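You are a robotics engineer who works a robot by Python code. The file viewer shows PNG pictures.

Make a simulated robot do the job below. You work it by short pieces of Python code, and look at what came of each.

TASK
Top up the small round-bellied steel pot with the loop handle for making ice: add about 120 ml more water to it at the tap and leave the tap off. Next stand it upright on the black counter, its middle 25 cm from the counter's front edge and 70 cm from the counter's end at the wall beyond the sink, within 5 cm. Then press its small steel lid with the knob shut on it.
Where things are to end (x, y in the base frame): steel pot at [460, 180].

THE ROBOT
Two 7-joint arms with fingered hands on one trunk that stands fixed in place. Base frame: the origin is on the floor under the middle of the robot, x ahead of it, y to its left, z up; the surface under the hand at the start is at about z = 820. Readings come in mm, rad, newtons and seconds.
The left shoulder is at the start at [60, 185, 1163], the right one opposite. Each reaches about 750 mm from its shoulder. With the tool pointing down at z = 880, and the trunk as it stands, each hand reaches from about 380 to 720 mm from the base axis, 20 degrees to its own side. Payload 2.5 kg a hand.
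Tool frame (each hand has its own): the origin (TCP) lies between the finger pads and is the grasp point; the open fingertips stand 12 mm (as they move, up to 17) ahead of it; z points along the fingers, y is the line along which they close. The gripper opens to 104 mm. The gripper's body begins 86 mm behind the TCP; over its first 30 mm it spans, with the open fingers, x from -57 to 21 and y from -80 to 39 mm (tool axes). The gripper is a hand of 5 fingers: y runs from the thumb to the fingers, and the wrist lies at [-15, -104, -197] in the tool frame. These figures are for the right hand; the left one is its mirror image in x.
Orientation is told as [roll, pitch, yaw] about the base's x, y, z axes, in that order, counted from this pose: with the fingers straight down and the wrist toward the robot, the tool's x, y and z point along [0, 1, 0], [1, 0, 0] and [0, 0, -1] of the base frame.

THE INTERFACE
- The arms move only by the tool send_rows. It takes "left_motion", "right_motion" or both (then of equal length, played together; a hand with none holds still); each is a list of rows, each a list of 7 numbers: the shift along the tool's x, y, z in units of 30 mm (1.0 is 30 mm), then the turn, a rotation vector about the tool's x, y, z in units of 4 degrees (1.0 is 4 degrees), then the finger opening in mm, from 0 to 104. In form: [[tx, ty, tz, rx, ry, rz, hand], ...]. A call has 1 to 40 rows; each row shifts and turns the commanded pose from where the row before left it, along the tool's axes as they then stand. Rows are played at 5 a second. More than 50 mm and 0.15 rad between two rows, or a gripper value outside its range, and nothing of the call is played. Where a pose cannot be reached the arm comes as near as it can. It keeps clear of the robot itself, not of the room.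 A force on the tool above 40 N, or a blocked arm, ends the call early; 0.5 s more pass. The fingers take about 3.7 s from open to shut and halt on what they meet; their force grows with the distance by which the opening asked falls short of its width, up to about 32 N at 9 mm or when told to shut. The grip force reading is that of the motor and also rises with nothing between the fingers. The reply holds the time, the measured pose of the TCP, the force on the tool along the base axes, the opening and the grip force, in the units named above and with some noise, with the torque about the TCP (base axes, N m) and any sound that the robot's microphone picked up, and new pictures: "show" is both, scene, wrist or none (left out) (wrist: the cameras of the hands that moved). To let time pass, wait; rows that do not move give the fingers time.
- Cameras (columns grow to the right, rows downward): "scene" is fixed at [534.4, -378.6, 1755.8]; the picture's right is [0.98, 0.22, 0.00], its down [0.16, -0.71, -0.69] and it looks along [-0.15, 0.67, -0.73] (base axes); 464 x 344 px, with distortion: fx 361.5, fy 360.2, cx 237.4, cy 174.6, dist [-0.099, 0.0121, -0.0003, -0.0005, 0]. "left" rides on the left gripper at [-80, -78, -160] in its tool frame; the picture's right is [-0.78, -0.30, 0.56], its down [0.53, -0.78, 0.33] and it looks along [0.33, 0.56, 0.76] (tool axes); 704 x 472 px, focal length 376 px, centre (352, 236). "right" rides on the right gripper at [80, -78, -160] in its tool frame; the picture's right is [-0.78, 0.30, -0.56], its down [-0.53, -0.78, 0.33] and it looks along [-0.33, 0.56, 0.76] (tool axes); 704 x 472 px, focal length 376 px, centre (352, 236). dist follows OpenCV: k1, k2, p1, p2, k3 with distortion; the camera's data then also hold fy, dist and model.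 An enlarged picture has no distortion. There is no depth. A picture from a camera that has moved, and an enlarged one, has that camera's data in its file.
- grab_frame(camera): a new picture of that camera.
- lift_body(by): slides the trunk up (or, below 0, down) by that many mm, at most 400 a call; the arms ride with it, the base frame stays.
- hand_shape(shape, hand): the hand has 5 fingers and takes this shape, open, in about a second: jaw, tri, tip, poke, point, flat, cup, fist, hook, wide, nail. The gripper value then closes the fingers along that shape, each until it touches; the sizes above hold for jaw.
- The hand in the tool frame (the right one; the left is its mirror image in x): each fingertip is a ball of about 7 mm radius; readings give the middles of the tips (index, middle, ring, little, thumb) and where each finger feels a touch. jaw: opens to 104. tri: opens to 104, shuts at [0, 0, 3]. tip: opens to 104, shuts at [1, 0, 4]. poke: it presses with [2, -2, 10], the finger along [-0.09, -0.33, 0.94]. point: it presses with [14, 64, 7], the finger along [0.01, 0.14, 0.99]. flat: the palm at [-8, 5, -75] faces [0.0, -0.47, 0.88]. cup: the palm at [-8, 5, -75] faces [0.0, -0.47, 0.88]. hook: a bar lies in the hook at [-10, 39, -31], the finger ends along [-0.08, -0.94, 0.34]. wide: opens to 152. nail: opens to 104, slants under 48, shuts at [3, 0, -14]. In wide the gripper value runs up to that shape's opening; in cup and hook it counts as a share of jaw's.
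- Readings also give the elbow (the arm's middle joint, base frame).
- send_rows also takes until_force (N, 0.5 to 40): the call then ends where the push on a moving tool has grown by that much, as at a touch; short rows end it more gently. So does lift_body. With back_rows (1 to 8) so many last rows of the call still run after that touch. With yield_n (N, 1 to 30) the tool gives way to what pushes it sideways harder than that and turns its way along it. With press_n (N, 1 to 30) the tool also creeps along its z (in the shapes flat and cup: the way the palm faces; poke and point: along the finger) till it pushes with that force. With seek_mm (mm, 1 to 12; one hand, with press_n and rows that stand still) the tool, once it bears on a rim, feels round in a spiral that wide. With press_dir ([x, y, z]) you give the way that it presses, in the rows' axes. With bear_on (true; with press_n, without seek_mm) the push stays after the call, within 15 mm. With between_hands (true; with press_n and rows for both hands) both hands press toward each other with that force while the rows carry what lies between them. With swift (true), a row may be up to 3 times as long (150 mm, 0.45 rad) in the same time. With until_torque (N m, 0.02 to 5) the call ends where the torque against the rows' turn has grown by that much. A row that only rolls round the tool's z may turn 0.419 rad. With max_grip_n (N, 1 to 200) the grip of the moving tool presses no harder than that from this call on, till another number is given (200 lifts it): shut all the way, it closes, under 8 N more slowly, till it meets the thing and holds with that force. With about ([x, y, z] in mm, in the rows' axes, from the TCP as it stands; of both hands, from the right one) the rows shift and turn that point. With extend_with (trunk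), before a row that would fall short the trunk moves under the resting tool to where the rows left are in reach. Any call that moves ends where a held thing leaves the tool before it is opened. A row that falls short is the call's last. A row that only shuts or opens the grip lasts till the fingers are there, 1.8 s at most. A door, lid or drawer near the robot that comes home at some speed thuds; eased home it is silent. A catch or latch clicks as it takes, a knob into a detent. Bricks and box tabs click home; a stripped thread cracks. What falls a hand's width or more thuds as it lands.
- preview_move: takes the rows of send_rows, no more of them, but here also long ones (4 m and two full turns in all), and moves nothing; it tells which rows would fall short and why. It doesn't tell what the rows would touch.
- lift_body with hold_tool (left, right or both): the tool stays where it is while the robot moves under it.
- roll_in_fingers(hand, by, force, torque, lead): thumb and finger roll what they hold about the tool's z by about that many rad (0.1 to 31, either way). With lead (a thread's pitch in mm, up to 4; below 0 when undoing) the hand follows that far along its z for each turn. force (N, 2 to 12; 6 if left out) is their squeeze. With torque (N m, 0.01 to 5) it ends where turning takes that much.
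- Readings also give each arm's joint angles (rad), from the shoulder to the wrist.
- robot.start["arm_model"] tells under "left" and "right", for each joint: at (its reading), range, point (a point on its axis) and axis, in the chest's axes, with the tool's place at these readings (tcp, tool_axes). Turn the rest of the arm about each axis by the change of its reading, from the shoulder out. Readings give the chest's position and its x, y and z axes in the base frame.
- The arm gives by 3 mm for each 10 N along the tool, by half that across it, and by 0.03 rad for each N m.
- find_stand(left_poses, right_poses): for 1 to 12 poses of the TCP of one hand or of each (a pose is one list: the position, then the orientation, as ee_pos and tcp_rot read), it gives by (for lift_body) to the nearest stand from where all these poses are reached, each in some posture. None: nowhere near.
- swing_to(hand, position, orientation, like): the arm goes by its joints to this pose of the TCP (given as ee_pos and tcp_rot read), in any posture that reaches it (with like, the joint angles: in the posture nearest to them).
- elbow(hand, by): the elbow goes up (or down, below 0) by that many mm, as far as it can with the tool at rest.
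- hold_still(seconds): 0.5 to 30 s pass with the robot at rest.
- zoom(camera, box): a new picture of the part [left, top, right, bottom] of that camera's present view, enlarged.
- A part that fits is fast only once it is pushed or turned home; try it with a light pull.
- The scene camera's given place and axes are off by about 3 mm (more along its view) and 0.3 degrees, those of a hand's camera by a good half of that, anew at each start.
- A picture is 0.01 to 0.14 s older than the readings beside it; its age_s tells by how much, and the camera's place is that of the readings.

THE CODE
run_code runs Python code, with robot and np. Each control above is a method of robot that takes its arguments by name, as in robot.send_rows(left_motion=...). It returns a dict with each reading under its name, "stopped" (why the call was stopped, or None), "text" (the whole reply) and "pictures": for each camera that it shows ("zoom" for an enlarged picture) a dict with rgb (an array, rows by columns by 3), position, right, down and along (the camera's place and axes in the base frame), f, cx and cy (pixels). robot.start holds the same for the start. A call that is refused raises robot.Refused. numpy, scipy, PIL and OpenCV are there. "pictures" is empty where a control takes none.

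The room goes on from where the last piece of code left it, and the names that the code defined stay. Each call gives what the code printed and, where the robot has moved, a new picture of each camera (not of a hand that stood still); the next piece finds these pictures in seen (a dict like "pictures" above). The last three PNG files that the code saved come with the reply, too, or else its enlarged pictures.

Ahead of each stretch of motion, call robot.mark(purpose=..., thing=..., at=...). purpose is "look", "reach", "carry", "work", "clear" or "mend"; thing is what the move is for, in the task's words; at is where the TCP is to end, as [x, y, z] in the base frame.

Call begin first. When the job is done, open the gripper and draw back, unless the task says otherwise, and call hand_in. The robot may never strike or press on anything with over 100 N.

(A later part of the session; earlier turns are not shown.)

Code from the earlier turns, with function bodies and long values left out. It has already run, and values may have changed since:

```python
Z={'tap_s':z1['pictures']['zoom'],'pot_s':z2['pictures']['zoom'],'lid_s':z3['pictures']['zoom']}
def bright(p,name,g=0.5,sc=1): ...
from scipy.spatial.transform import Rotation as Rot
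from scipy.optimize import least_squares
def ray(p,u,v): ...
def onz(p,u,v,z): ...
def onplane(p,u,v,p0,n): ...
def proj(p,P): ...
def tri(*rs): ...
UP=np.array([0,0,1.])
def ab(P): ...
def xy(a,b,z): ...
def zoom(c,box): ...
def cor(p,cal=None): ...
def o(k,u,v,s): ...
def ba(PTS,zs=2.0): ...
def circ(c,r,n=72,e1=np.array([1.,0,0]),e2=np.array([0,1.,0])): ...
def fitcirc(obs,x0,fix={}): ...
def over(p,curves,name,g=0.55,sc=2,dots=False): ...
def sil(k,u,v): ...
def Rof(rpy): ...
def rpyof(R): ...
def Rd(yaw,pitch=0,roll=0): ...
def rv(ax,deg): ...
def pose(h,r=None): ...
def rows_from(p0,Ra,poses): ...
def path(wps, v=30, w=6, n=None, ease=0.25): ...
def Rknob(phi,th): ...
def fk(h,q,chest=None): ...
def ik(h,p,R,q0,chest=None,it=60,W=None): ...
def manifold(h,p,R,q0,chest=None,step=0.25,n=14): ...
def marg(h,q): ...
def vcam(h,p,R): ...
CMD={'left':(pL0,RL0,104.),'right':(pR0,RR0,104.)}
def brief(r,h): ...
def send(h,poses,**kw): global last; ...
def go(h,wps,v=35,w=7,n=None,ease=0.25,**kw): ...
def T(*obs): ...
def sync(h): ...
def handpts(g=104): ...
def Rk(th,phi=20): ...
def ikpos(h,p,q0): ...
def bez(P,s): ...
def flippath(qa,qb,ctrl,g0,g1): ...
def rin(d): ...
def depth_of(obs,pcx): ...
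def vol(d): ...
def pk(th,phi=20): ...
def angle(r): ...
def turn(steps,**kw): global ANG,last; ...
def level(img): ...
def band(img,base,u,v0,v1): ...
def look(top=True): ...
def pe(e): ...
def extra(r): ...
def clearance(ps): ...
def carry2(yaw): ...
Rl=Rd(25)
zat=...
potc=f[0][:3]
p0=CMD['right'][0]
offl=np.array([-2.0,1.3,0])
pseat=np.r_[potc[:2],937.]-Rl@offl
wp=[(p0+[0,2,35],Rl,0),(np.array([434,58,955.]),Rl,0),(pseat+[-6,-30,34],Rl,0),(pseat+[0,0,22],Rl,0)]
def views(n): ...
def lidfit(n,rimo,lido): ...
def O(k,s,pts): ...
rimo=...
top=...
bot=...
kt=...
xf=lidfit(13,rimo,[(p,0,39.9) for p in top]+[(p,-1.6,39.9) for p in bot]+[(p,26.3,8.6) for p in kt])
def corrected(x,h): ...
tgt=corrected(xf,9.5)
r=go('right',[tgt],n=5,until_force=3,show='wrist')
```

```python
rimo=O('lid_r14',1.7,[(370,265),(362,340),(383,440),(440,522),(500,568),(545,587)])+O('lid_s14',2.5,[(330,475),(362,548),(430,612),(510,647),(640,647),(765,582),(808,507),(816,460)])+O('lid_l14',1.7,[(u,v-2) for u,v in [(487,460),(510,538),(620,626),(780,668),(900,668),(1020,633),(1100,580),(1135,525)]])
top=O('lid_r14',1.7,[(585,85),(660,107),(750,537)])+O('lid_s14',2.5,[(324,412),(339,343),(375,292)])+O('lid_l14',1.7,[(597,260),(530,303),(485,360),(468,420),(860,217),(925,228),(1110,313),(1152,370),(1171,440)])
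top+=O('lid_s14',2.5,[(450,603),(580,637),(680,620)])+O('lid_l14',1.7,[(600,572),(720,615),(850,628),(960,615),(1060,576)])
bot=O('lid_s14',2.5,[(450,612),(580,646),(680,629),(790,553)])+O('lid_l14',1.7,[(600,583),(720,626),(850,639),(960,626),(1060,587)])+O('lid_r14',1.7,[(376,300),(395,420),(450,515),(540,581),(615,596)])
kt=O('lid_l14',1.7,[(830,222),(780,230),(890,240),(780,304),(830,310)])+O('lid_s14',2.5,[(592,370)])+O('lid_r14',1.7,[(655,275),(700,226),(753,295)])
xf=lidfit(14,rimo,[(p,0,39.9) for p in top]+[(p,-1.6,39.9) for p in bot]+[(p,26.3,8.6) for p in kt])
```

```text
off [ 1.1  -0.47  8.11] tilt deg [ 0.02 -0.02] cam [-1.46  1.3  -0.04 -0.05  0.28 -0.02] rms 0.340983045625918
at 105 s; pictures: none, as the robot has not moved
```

```python
sync('right');P_,R_,_=CMD['right']
d=np.r_[potc[:2]-xf[:2],0]
r=send('right',[(P_+d*0.8+[0,0,-1],R_,0),(P_+d+[0,0,-2.5],R_,0),(P_+d+[0,0,-4],R_,0),(P_+d+[0,0,-5.5],R_,0),(P_+d+[0,0,-7],R_,0)],until_force=3);brief(r,'right');print(extra(r))
robot.mark(purpose="work",thing="small steel lid",at=[float(x) for x in P_+d+[0,0,-8]])
dn=[float(x) for x in R_.T@(-UP)]
r=robot.send_rows(right_motion=[[0,0,0,0,0,0,0]]*8,press_n=18,press_dir=dn,show='wrist');last=r;print(r['text'][r['text'].find('right_ee'):]);print(r['stopped'],r['text'][:200])
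views(15)
```

```text
t 106.2 stop None pos [460.2 180.2 937.9] ab [ 452.83 -197.99  937.9 ] rpy [ 2.69 -1.2  24.64] F [-0.5, -0.5, 1.8] T [0.02, 0.01, -0.02] w 10.2 g 13.5 q [1.515, -0.091, -1.609, 1.393, -2.215, 1.189, -1.943] elb [327.2, -143.2, 1148.0]
{'right_touch': [[4.6, 8.0, 4.7], [-8.2, 8.4, 2.7], None, None, [0.6, -8.0, 3.1]], "right joints allow a turn about the tool's z of": [0.698, -0.698]}
right_ee_pos: [459.7, 181.4, 936.2]
right_tcp_rot: [0.052, -0.022, 0.435]
right_ft_force: [-3.3, -3.9, 17.3]
right_mean force: [-3.89, -3.02, 15.12]
right_ft_torque: [-0.06, 0.26, 0.01]
right_width: 11.7
right_grasp_force: 14.2
right_shape: jaw
right_fingertips: [[6.4, 12.2, 3.6], [-11.1, 12.0, 3.6], [-27.2, 6.0, -0.5], [-41.9, 7.7, -11.8], [-0.7, -13.9, 1.8]]
right_touch: [[4.1, 8.6, 2.9], [-7.9, 7.1, 3.3], -, -, [1.8, -11.8, 7.2]]
right_joint angles: [1.506, -0.093, -1.611, 1.379, -2.217, 1.173, -1.95]
right_elbow: [326.9, -142.3, 1143.4]
right joints allow a turn about the tool's z of: [0.698, -0.698]
trunk travel left (down, up): [-718.0, 132.0]
chest position: [0.8, 0.7, 1162.0]
chest axes: [[1.0, 0.0, -0.0005], [0.0, 1.0, -0.0012], [0.0005, 0.0012, 1.0]]
heard: snap
None time: 108.0
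left_ee_pos: [420.9, 353.1, 971.2]
left_tcp_rot: [-0.312, -0.17, 0.005]
left_ft_force: [0.4, 0.6, 0.1]
left_mean force: [0.14, -0.16, 0.11]
left_ft_torque: [0.0, 0.02, 0.01]
left_width: 96
at 108 s; pictures: scene, right, a.png, b.png, c.png
```

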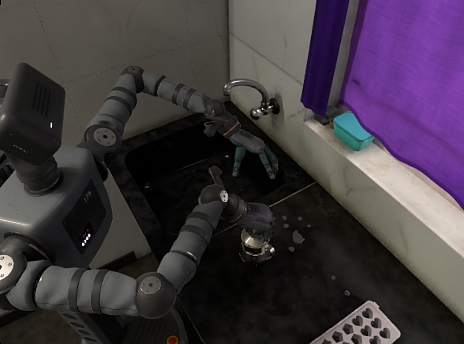

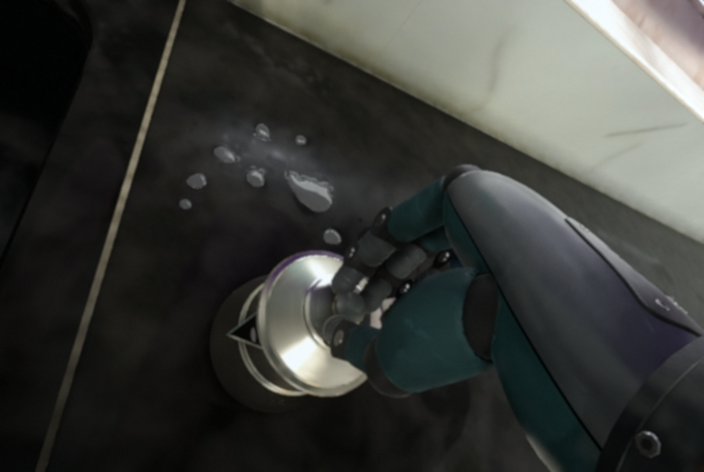

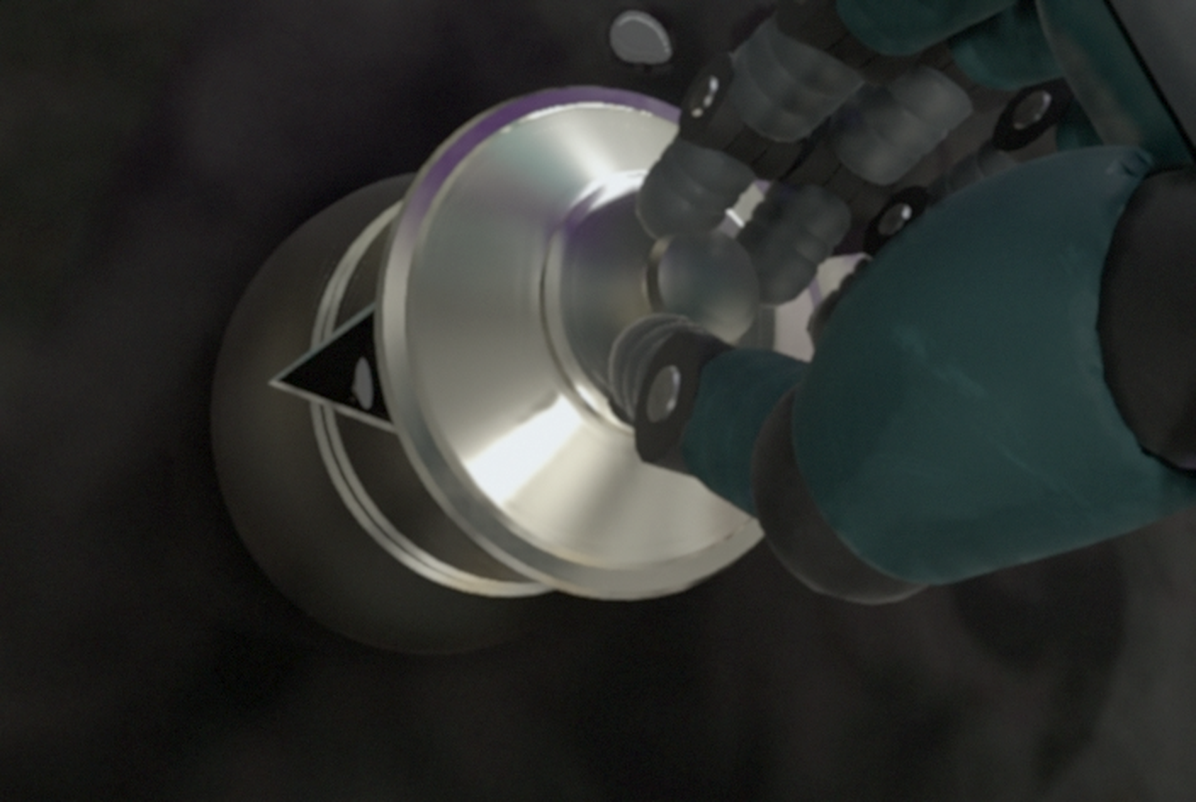

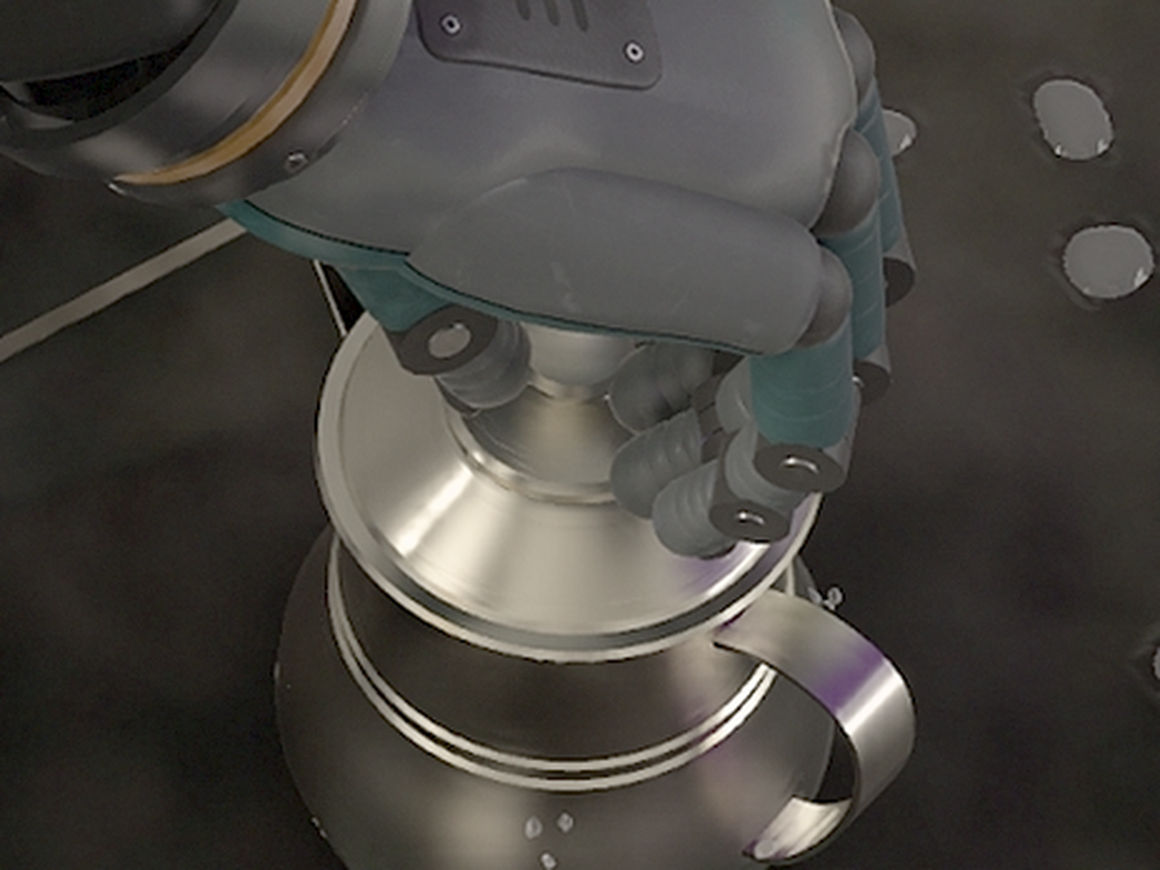

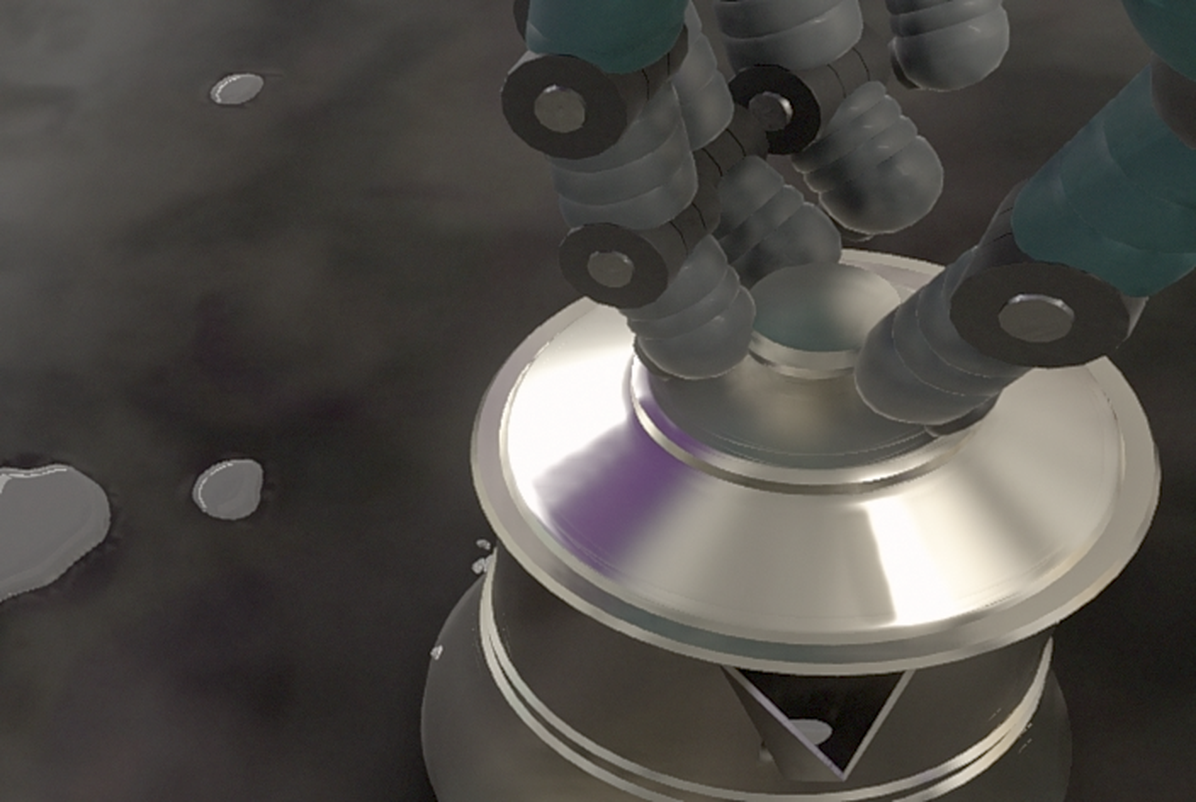

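```python
r=robot.hold_still(seconds=0.5);last=r;F=np.array(r['right_mean force']);print(F,r['right_ee_pos'])
R_=pose('right')[1]
def rel(d,n=1,still=0,g=0,**kw):
    global last
    R_=pose('right')[1]
    r=robot.send_rows(right_motion=[[*[float(x) for x in R_.T@np.array(d,float)/30/n],0,0,0,g]]*n+[[0,0,0,0,0,0,g]]*still,**kw);last=r;return r
r=rel([F[0]*0.12,F[1]*0.12,(F[2]+2.5)*0.3],n=3,still=4);print(r['right_mean force'],r['right_ee_pos'],r.get('heard'),r['stopped'])
for i in range(3):
    F=r['right_mean force']
    if F[2]<-1.8:break
    r=rel([0,0,(F[2]+3)*0.3],n=1,still=4);print(r['right_mean force'],r['right_ee_pos'],r.get('heard'),r['stopped'])
views(16)
```

```text
[-3.9  -3.98 17.  ] [459.8, 181.4, 936.3]
[-2.36, -1.57, 5.96] [459.9, 181.2, 936.5] None None
[-1.73, 0.5, 1.69] [460.0, 180.9, 936.7] None None
[-1.27, 1.1, 0.19] [460.1, 180.4, 937.0] None None
[-0.18, 0.52, -0.77] [460.0, 180.3, 939.5] pop None
at 114 s; pictures: scene, a.png, b.png, c.png
```

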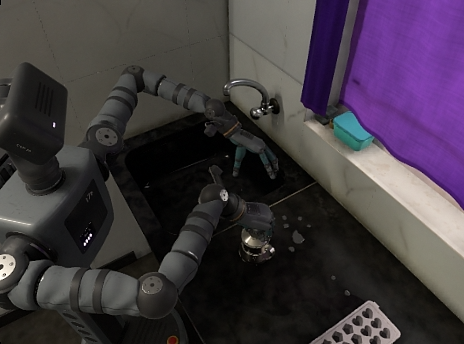

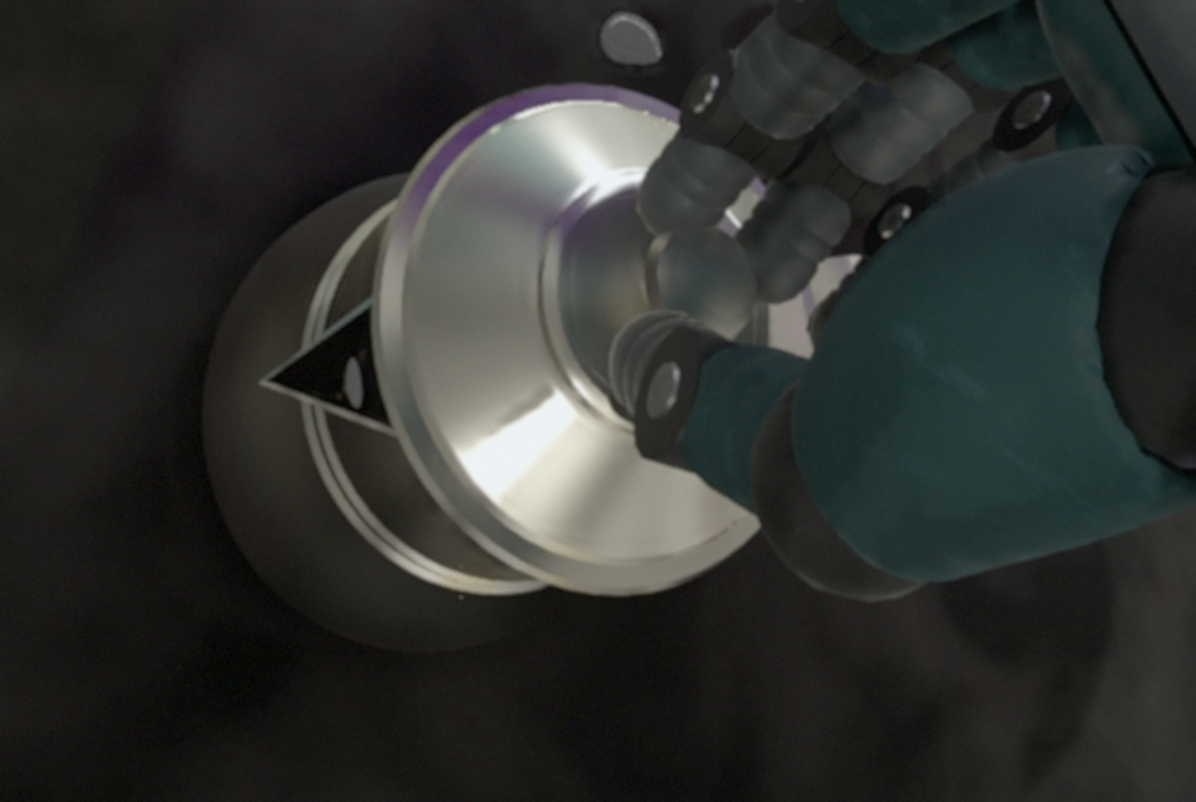

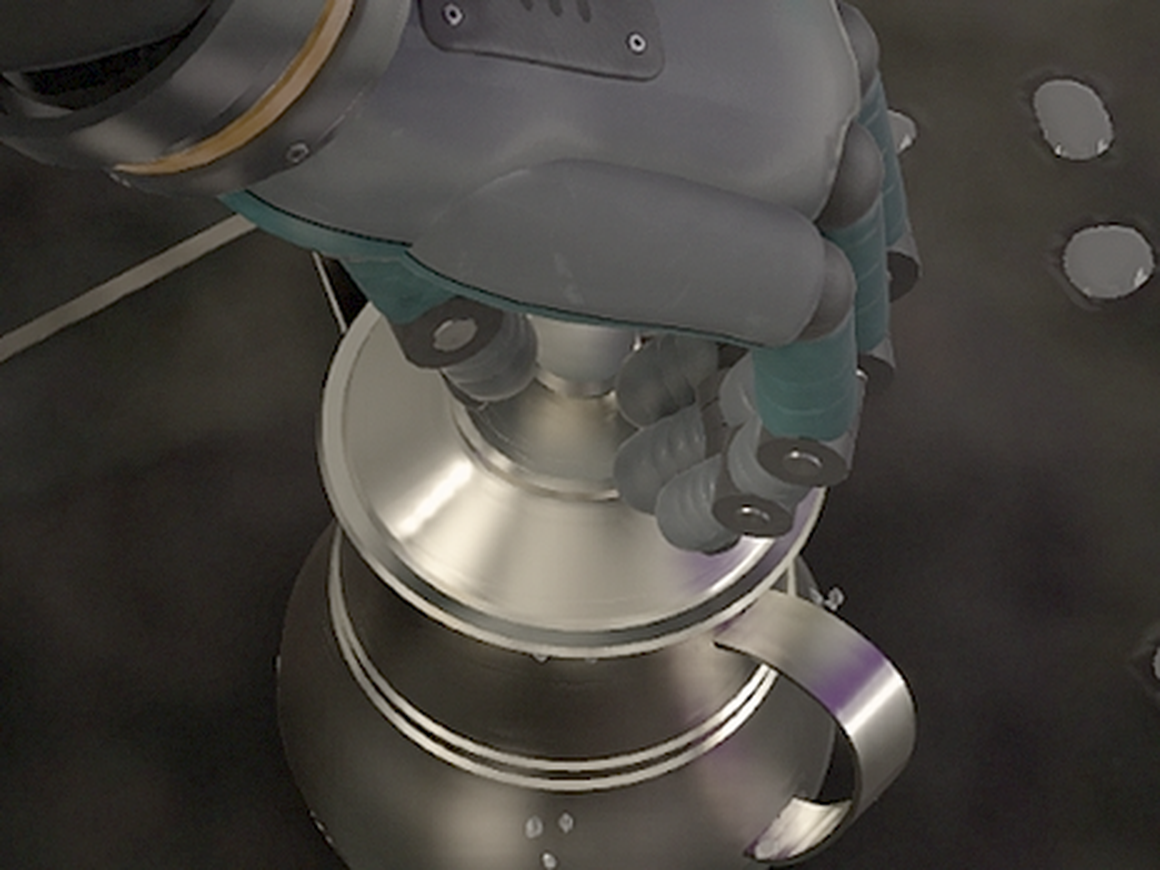

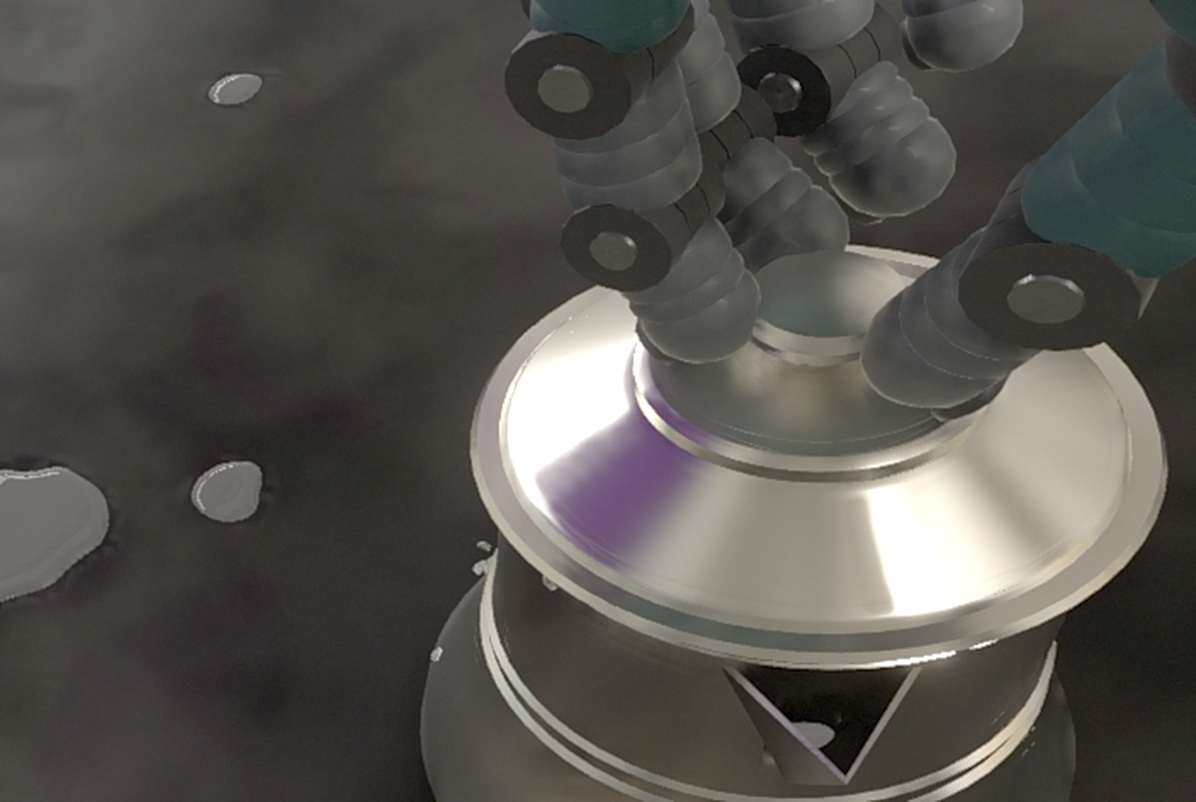

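```python
robot.mark(purpose="mend",thing="small steel lid",at=[459.7,180.6,936.0])
r=rel([-0.3,0.2,13],n=3);brief(r,'right');print(r.get('heard'))
p_=pose('right')[0]
dxy=np.clip(np.array([459.6,180.6])-p_[:2],-1,1)*0.7
r=rel([*dxy,937.0-p_[2]],n=6,until_force=3);brief(r,'right');print(r.get('heard'))
robot.mark(purpose="work",thing="small steel lid",at=[459.7,180.6,936.0])
dn=[float(x) for x in pose('right')[1].T@(-UP)]
r=robot.send_rows(right_motion=[[0,0,0,0,0,0,0]]*10,press_n=27,press_dir=dn,show='wrist');last=r;brief(r,'right');print(r.get('heard'),r['right_mean force'],r['right_touch'])
views(17)
```

```text
t 114.6 stop None pos [459.8 182.4 952.8] ab [ 454.1  -196.15  952.8 ] rpy [ 2.81 -1.09 24.81] F [0.6, 0.5, -0.5] T [0.01, -0.01, 0.0] w 11.5 g 13.8 q [1.545, -0.086, -1.592, 1.4, -2.187, 1.204, -1.951] elb [327.2, -141.0, 1156.1]
None
t 116.5 stop stopped in row 6 (right hand): the force on the tool changed by as much as was asked; the commanded pose now lies on the row's line, as far along as the tool got pos [459.8 180.7 938.2] ab [ 452.9  -197.35  938.2 ] rpy [ 2.81 -1.09 24.81] F [-1.4, 0.5, 0.1] T [0.01, -0.01, 0.0] w 10.9 g 13.8 q [1.52, -0.084, -1.614, 1.4, -2.211, 1.183, -1.937] elb [326.1, -143.5, 1150.0]
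None
t 118.8 stop None pos [459.6 181.8 936. ] ab [ 453.54 -196.43  936.  ] rpy [ 3.15 -1.49 24.87] F [-4.5, -4.1, 27.2] T [-0.09, 0.37, 0.04] w 11.0 g 14.3 q [1.51, -0.091, -1.618, 1.379, -2.215, 1.164, -1.943] elb [329.0, -141.2, 1145.5]
snap [-3.27, -2.99, 22.2] [[4.1, 7.8, 4.1], [-9.0, 7.6, 3.7], None, None, [1.9, -12.9, 8.3]]
at 119 s; pictures: scene, a.png, b.png, c.png
```

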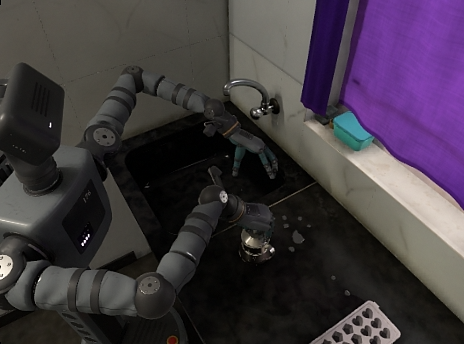

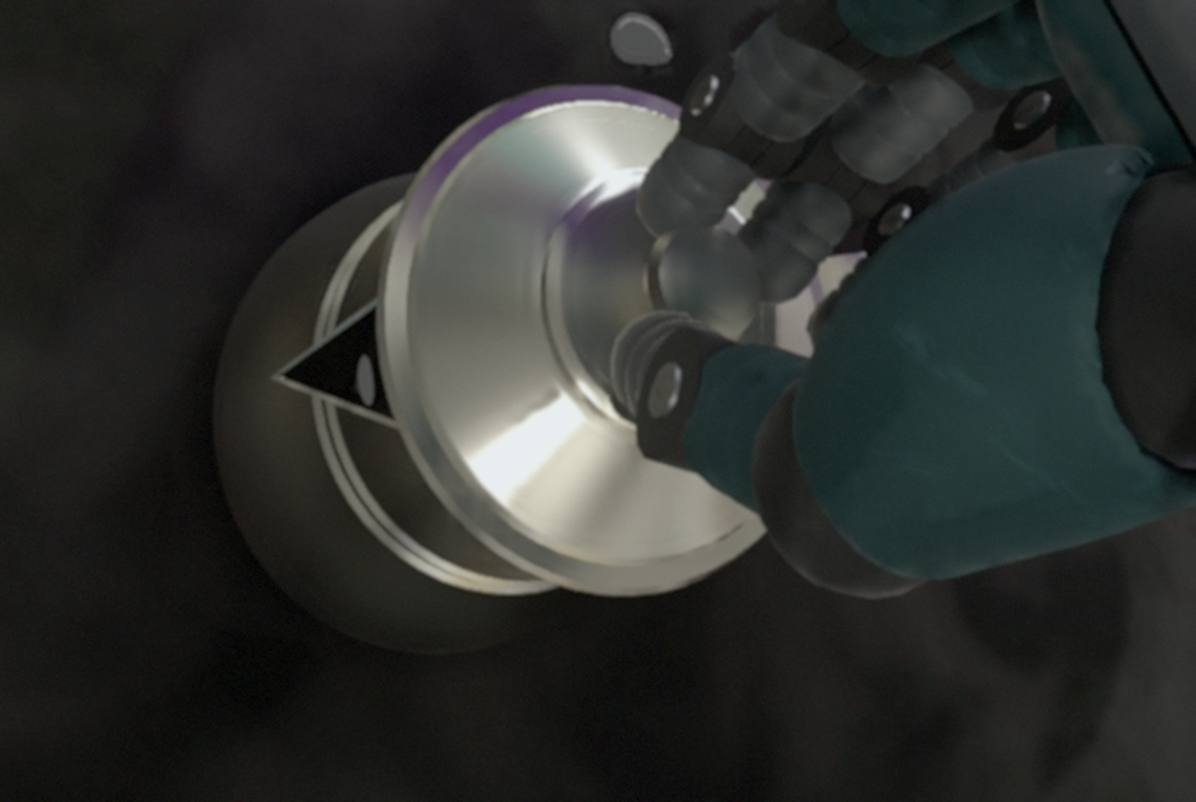

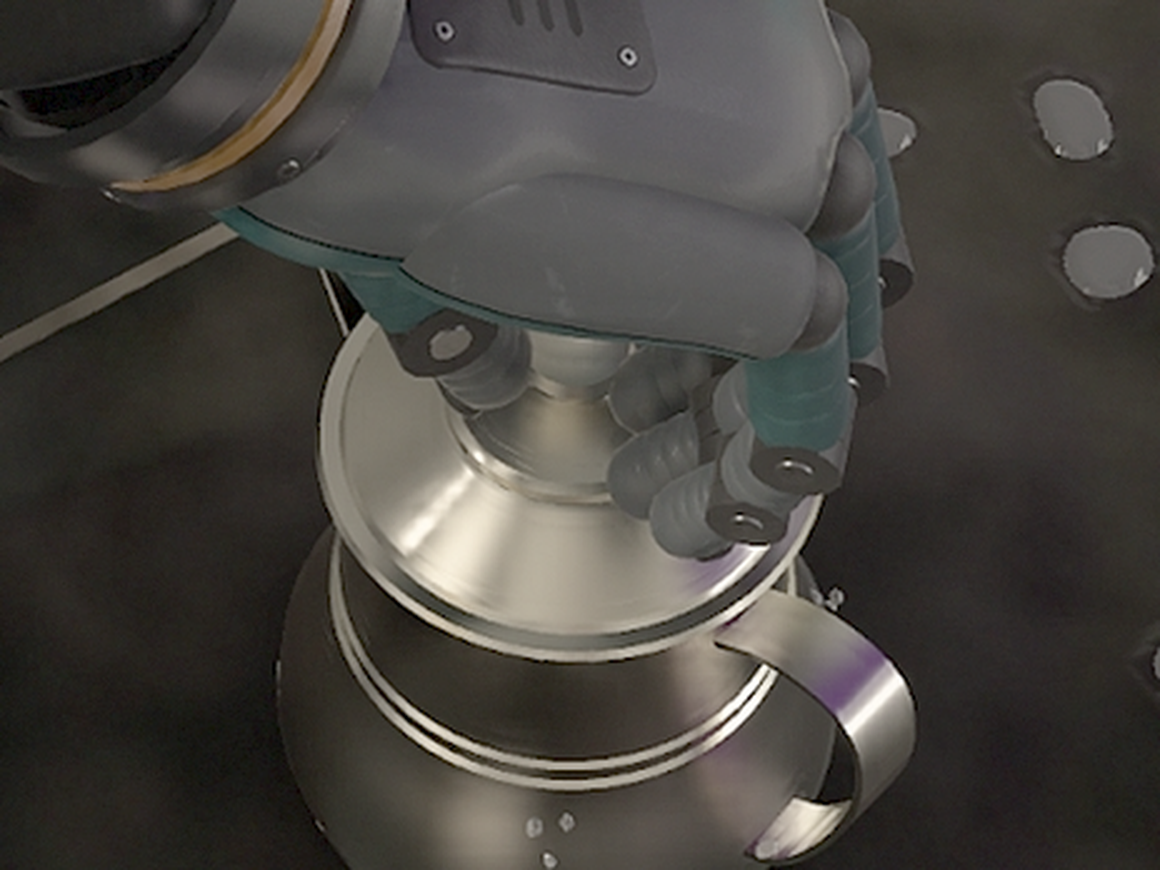

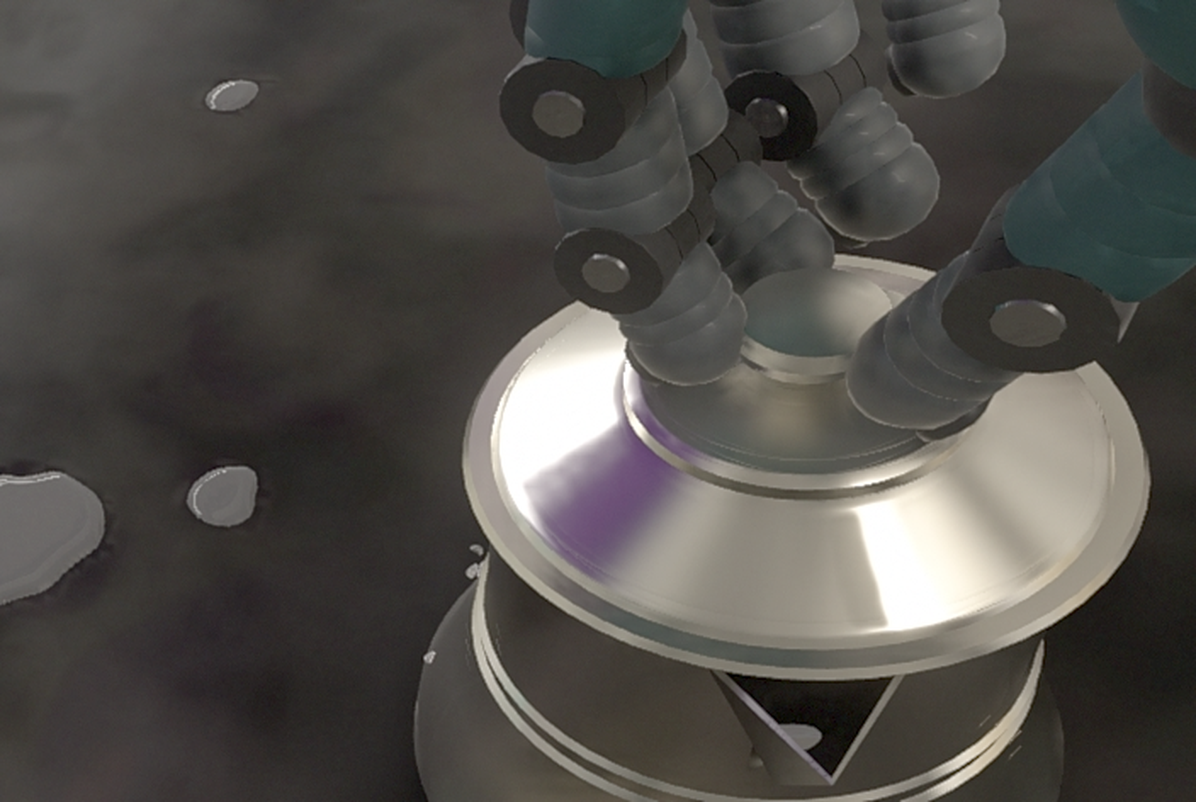

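```python
r=rel([-0.9,-0.6,11.0],n=4,still=3);print(r['right_mean force'],r['right_ee_pos'],r.get('heard'),r['stopped'])
for i in range(10):
    F=r['right_mean force']
    if F[2]<-2.2 or r.get('heard') or r['right_ee_pos'][2]>939.5:break
    dz=max(0.6,(F[2]-0.5)*0.5)
    r=rel([np.clip(F[0]*0.1,-.3,.3),np.clip(F[1]*0.1,-.3,.3),dz],n=1,still=3);print(round(dz,2),r['right_mean force'],r['right_ft_force'],r['right_ft_torque'],r['right_ee_pos'],r.get('heard'),r['stopped'])
views(18)
```

```text
[0.88, -0.34, 8.28] [459.4, 181.5, 936.1] None None
3.89 [1.02, 0.31, 3.33] [1.0, 0.6, 3.5] [0.01, -0.03, -0.03] [459.5, 181.4, 936.4] None None
1.42 [1.13, 1.19, 1.85] [0.9, 1.0, 1.5] [0.01, -0.02, 0.01] [459.4, 181.3, 936.5] None None
0.68 [0.87, 1.23, 0.02] [0.2, 0.1, -1.1] [-0.01, -0.02, 0.0] [459.7, 180.4, 937.7] None None
0.6 [-0.23, 0.47, -1.07] [0.0, 0.6, -0.1] [0.02, 0.03, -0.02] [458.0, 180.8, 939.1] pop None
at 124 s; pictures: scene, a.png, b.png, c.png
```

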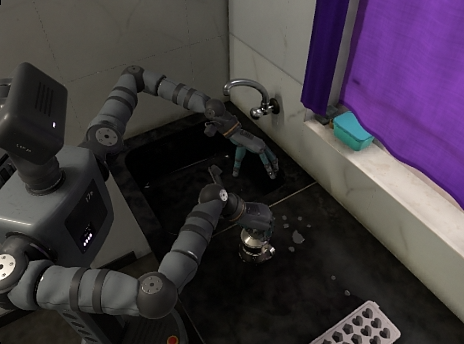

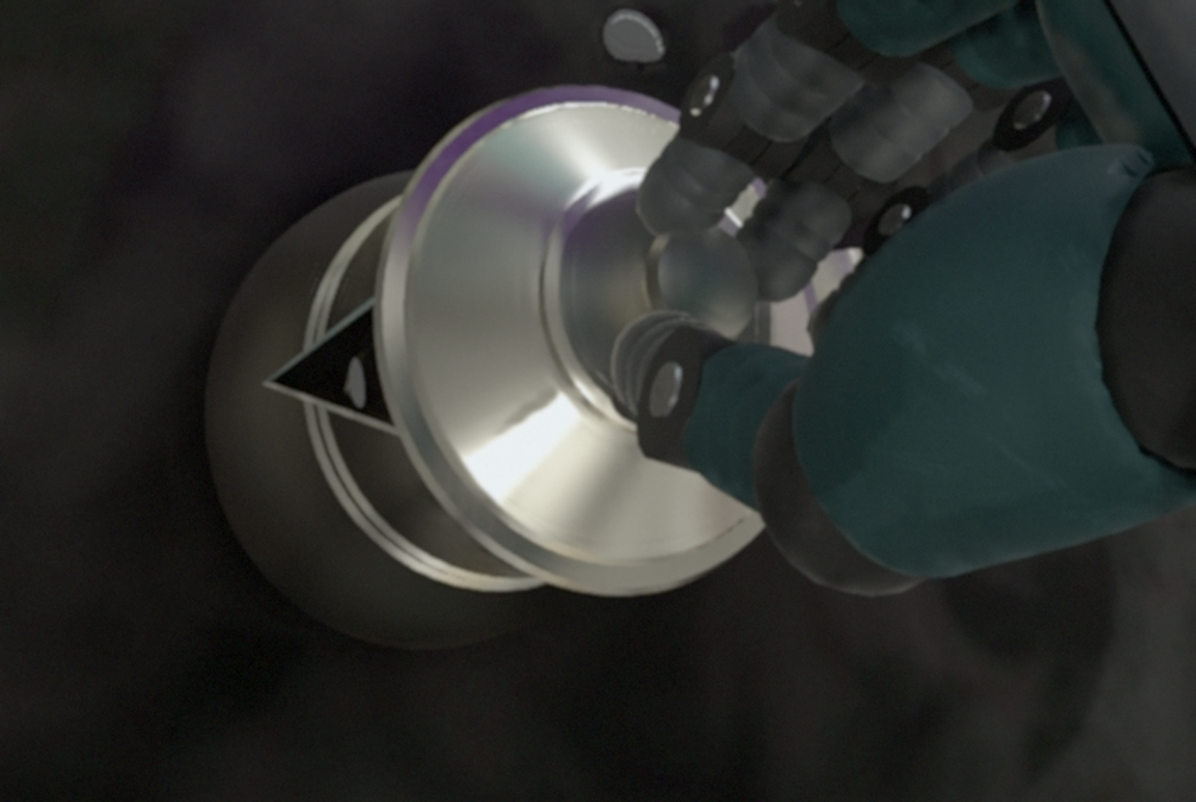

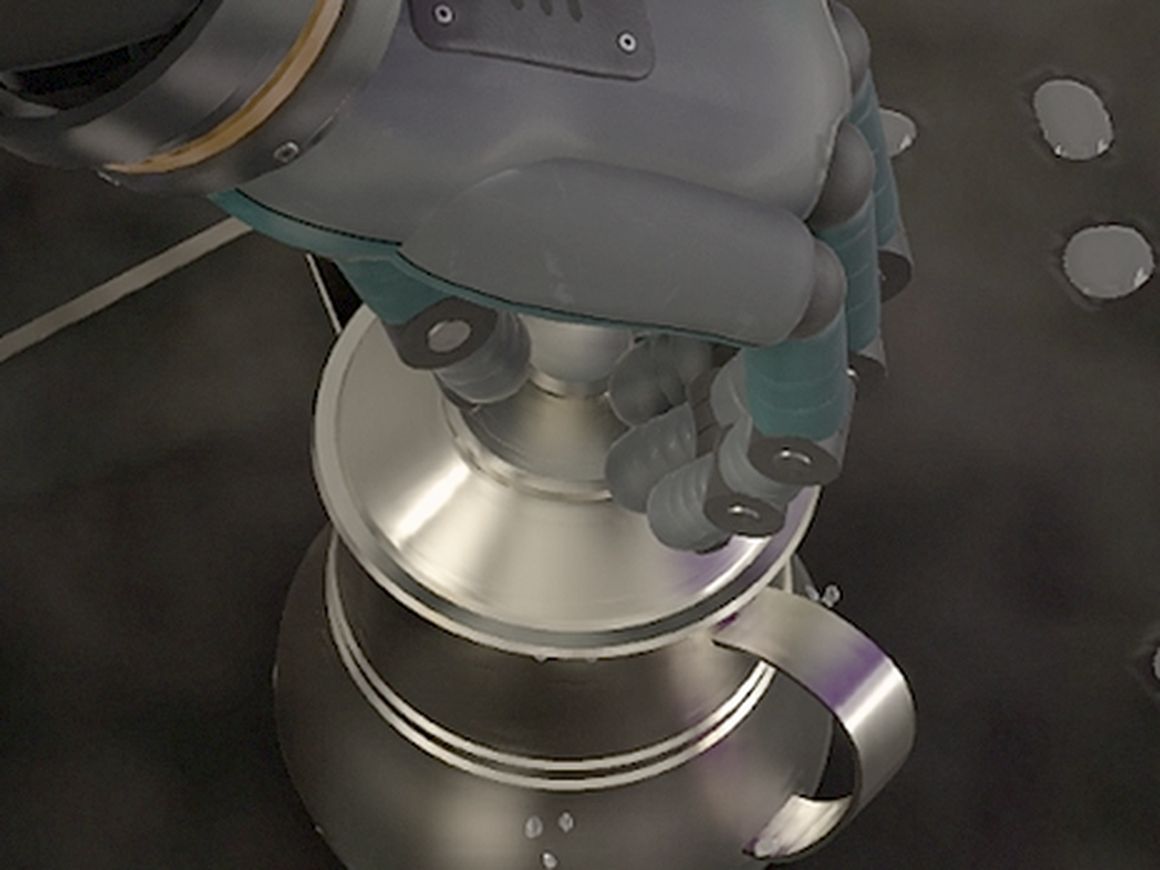

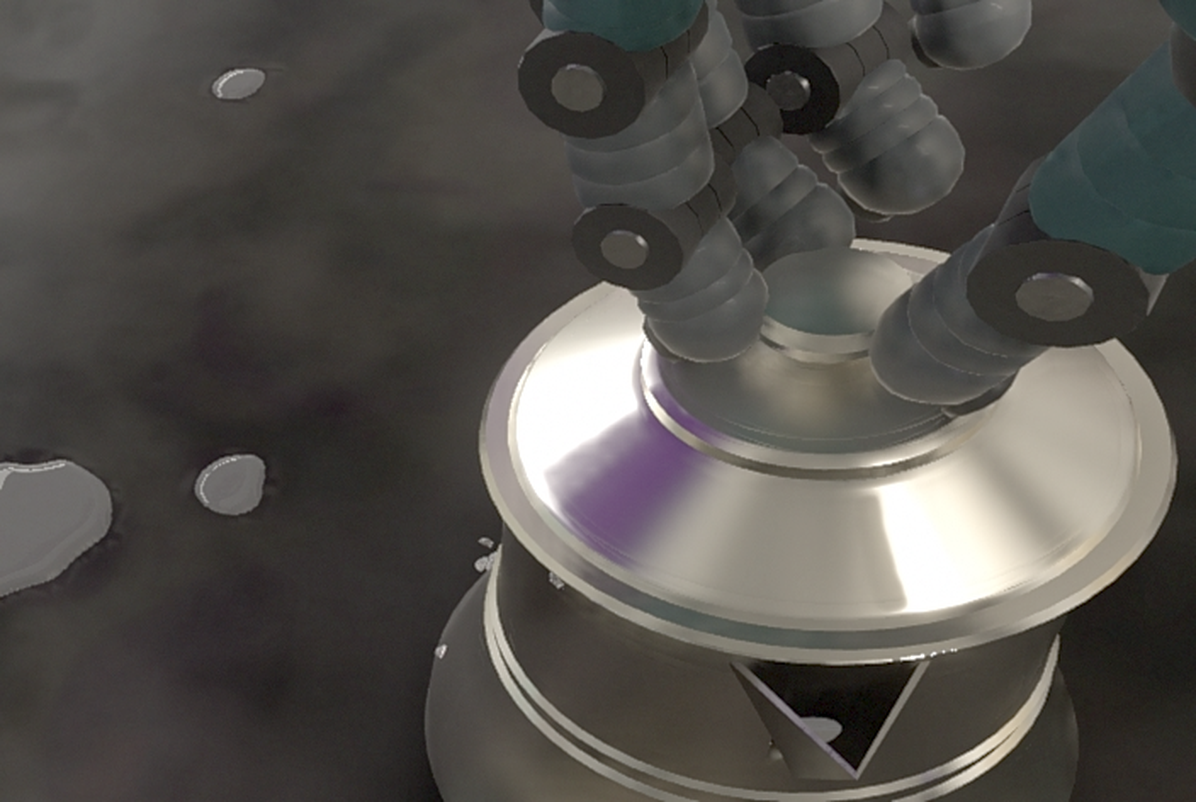

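```python
robot.mark(purpose="mend",thing="small steel lid",at=[459.2,180.8,936.0])
r=rel([0.5,-0.3,12],n=3);brief(r,'right');print(r.get('heard'))
p_=pose('right')[0]
dxy=np.clip(np.array([459.1,180.8])-p_[:2],-1,1)*0.7
r=rel([*dxy,937.0-p_[2]],n=6,until_force=3);brief(r,'right');print(r.get('heard'))
robot.mark(purpose="work",thing="small steel lid",at=[459.2,180.8,936.0])
dn=[float(x) for x in pose('right')[1].T@(-UP)]
r=robot.send_rows(right_motion=[[0,0,0,0,0,0,0]]*10,press_n=24,press_dir=dn,show='wrist');last=r;brief(r,'right');print(r.get('heard'),r['right_mean force'],r['right_touch'])
views(19)
```

```text
t 125.0 stop None pos [459.7 179.3 951.6] ab [ 451.84 -198.27  951.6 ] rpy [ 2.81 -1.2  24.81] F [0.2, 0.7, -0.9] T [0.02, 0.05, -0.02] w 10.5 g 13.8 q [1.55, -0.079, -1.599, 1.41, -2.182, 1.199, -1.944] elb [326.4, -141.7, 1156.7]
None
t 127.2 stop stopped in row 6 (right hand): the force on the tool changed by as much as was asked; the commanded pose now lies on the row's line, as far along as the tool got pos [460.1 180.  938.2] ab [ 452.62 -198.06  938.2 ] rpy [ 2.81 -1.2  24.81] F [-0.8, 0.3, -0.5] T [0.0, -0.02, 0.0] w 10.5 g 13.9 q [1.525, -0.086, -1.621, 1.403, -2.206, 1.178, -1.93] elb [327.4, -142.6, 1147.8]
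None
t 129.3 stop None pos [458.  181.9 937.7] ab [ 452.48 -195.23  937.7 ] rpy [ 3.15 -1.43 24.87] F [-3.3, -4.3, 24.0] T [-0.12, 0.3, -0.02] w 11.0 g 14.7 q [1.517, -0.093, -1.625, 1.381, -2.208, 1.162, -1.937] elb [330.0, -138.4, 1147.3]
snap [-3.73, -3.73, 20.08] [[4.5, 8.5, 3.9], [-7.7, 7.9, 3.1], None, None, [1.9, -13.3, 6.6]]
at 129 s; pictures: scene, a.png, b.png, c.png
```

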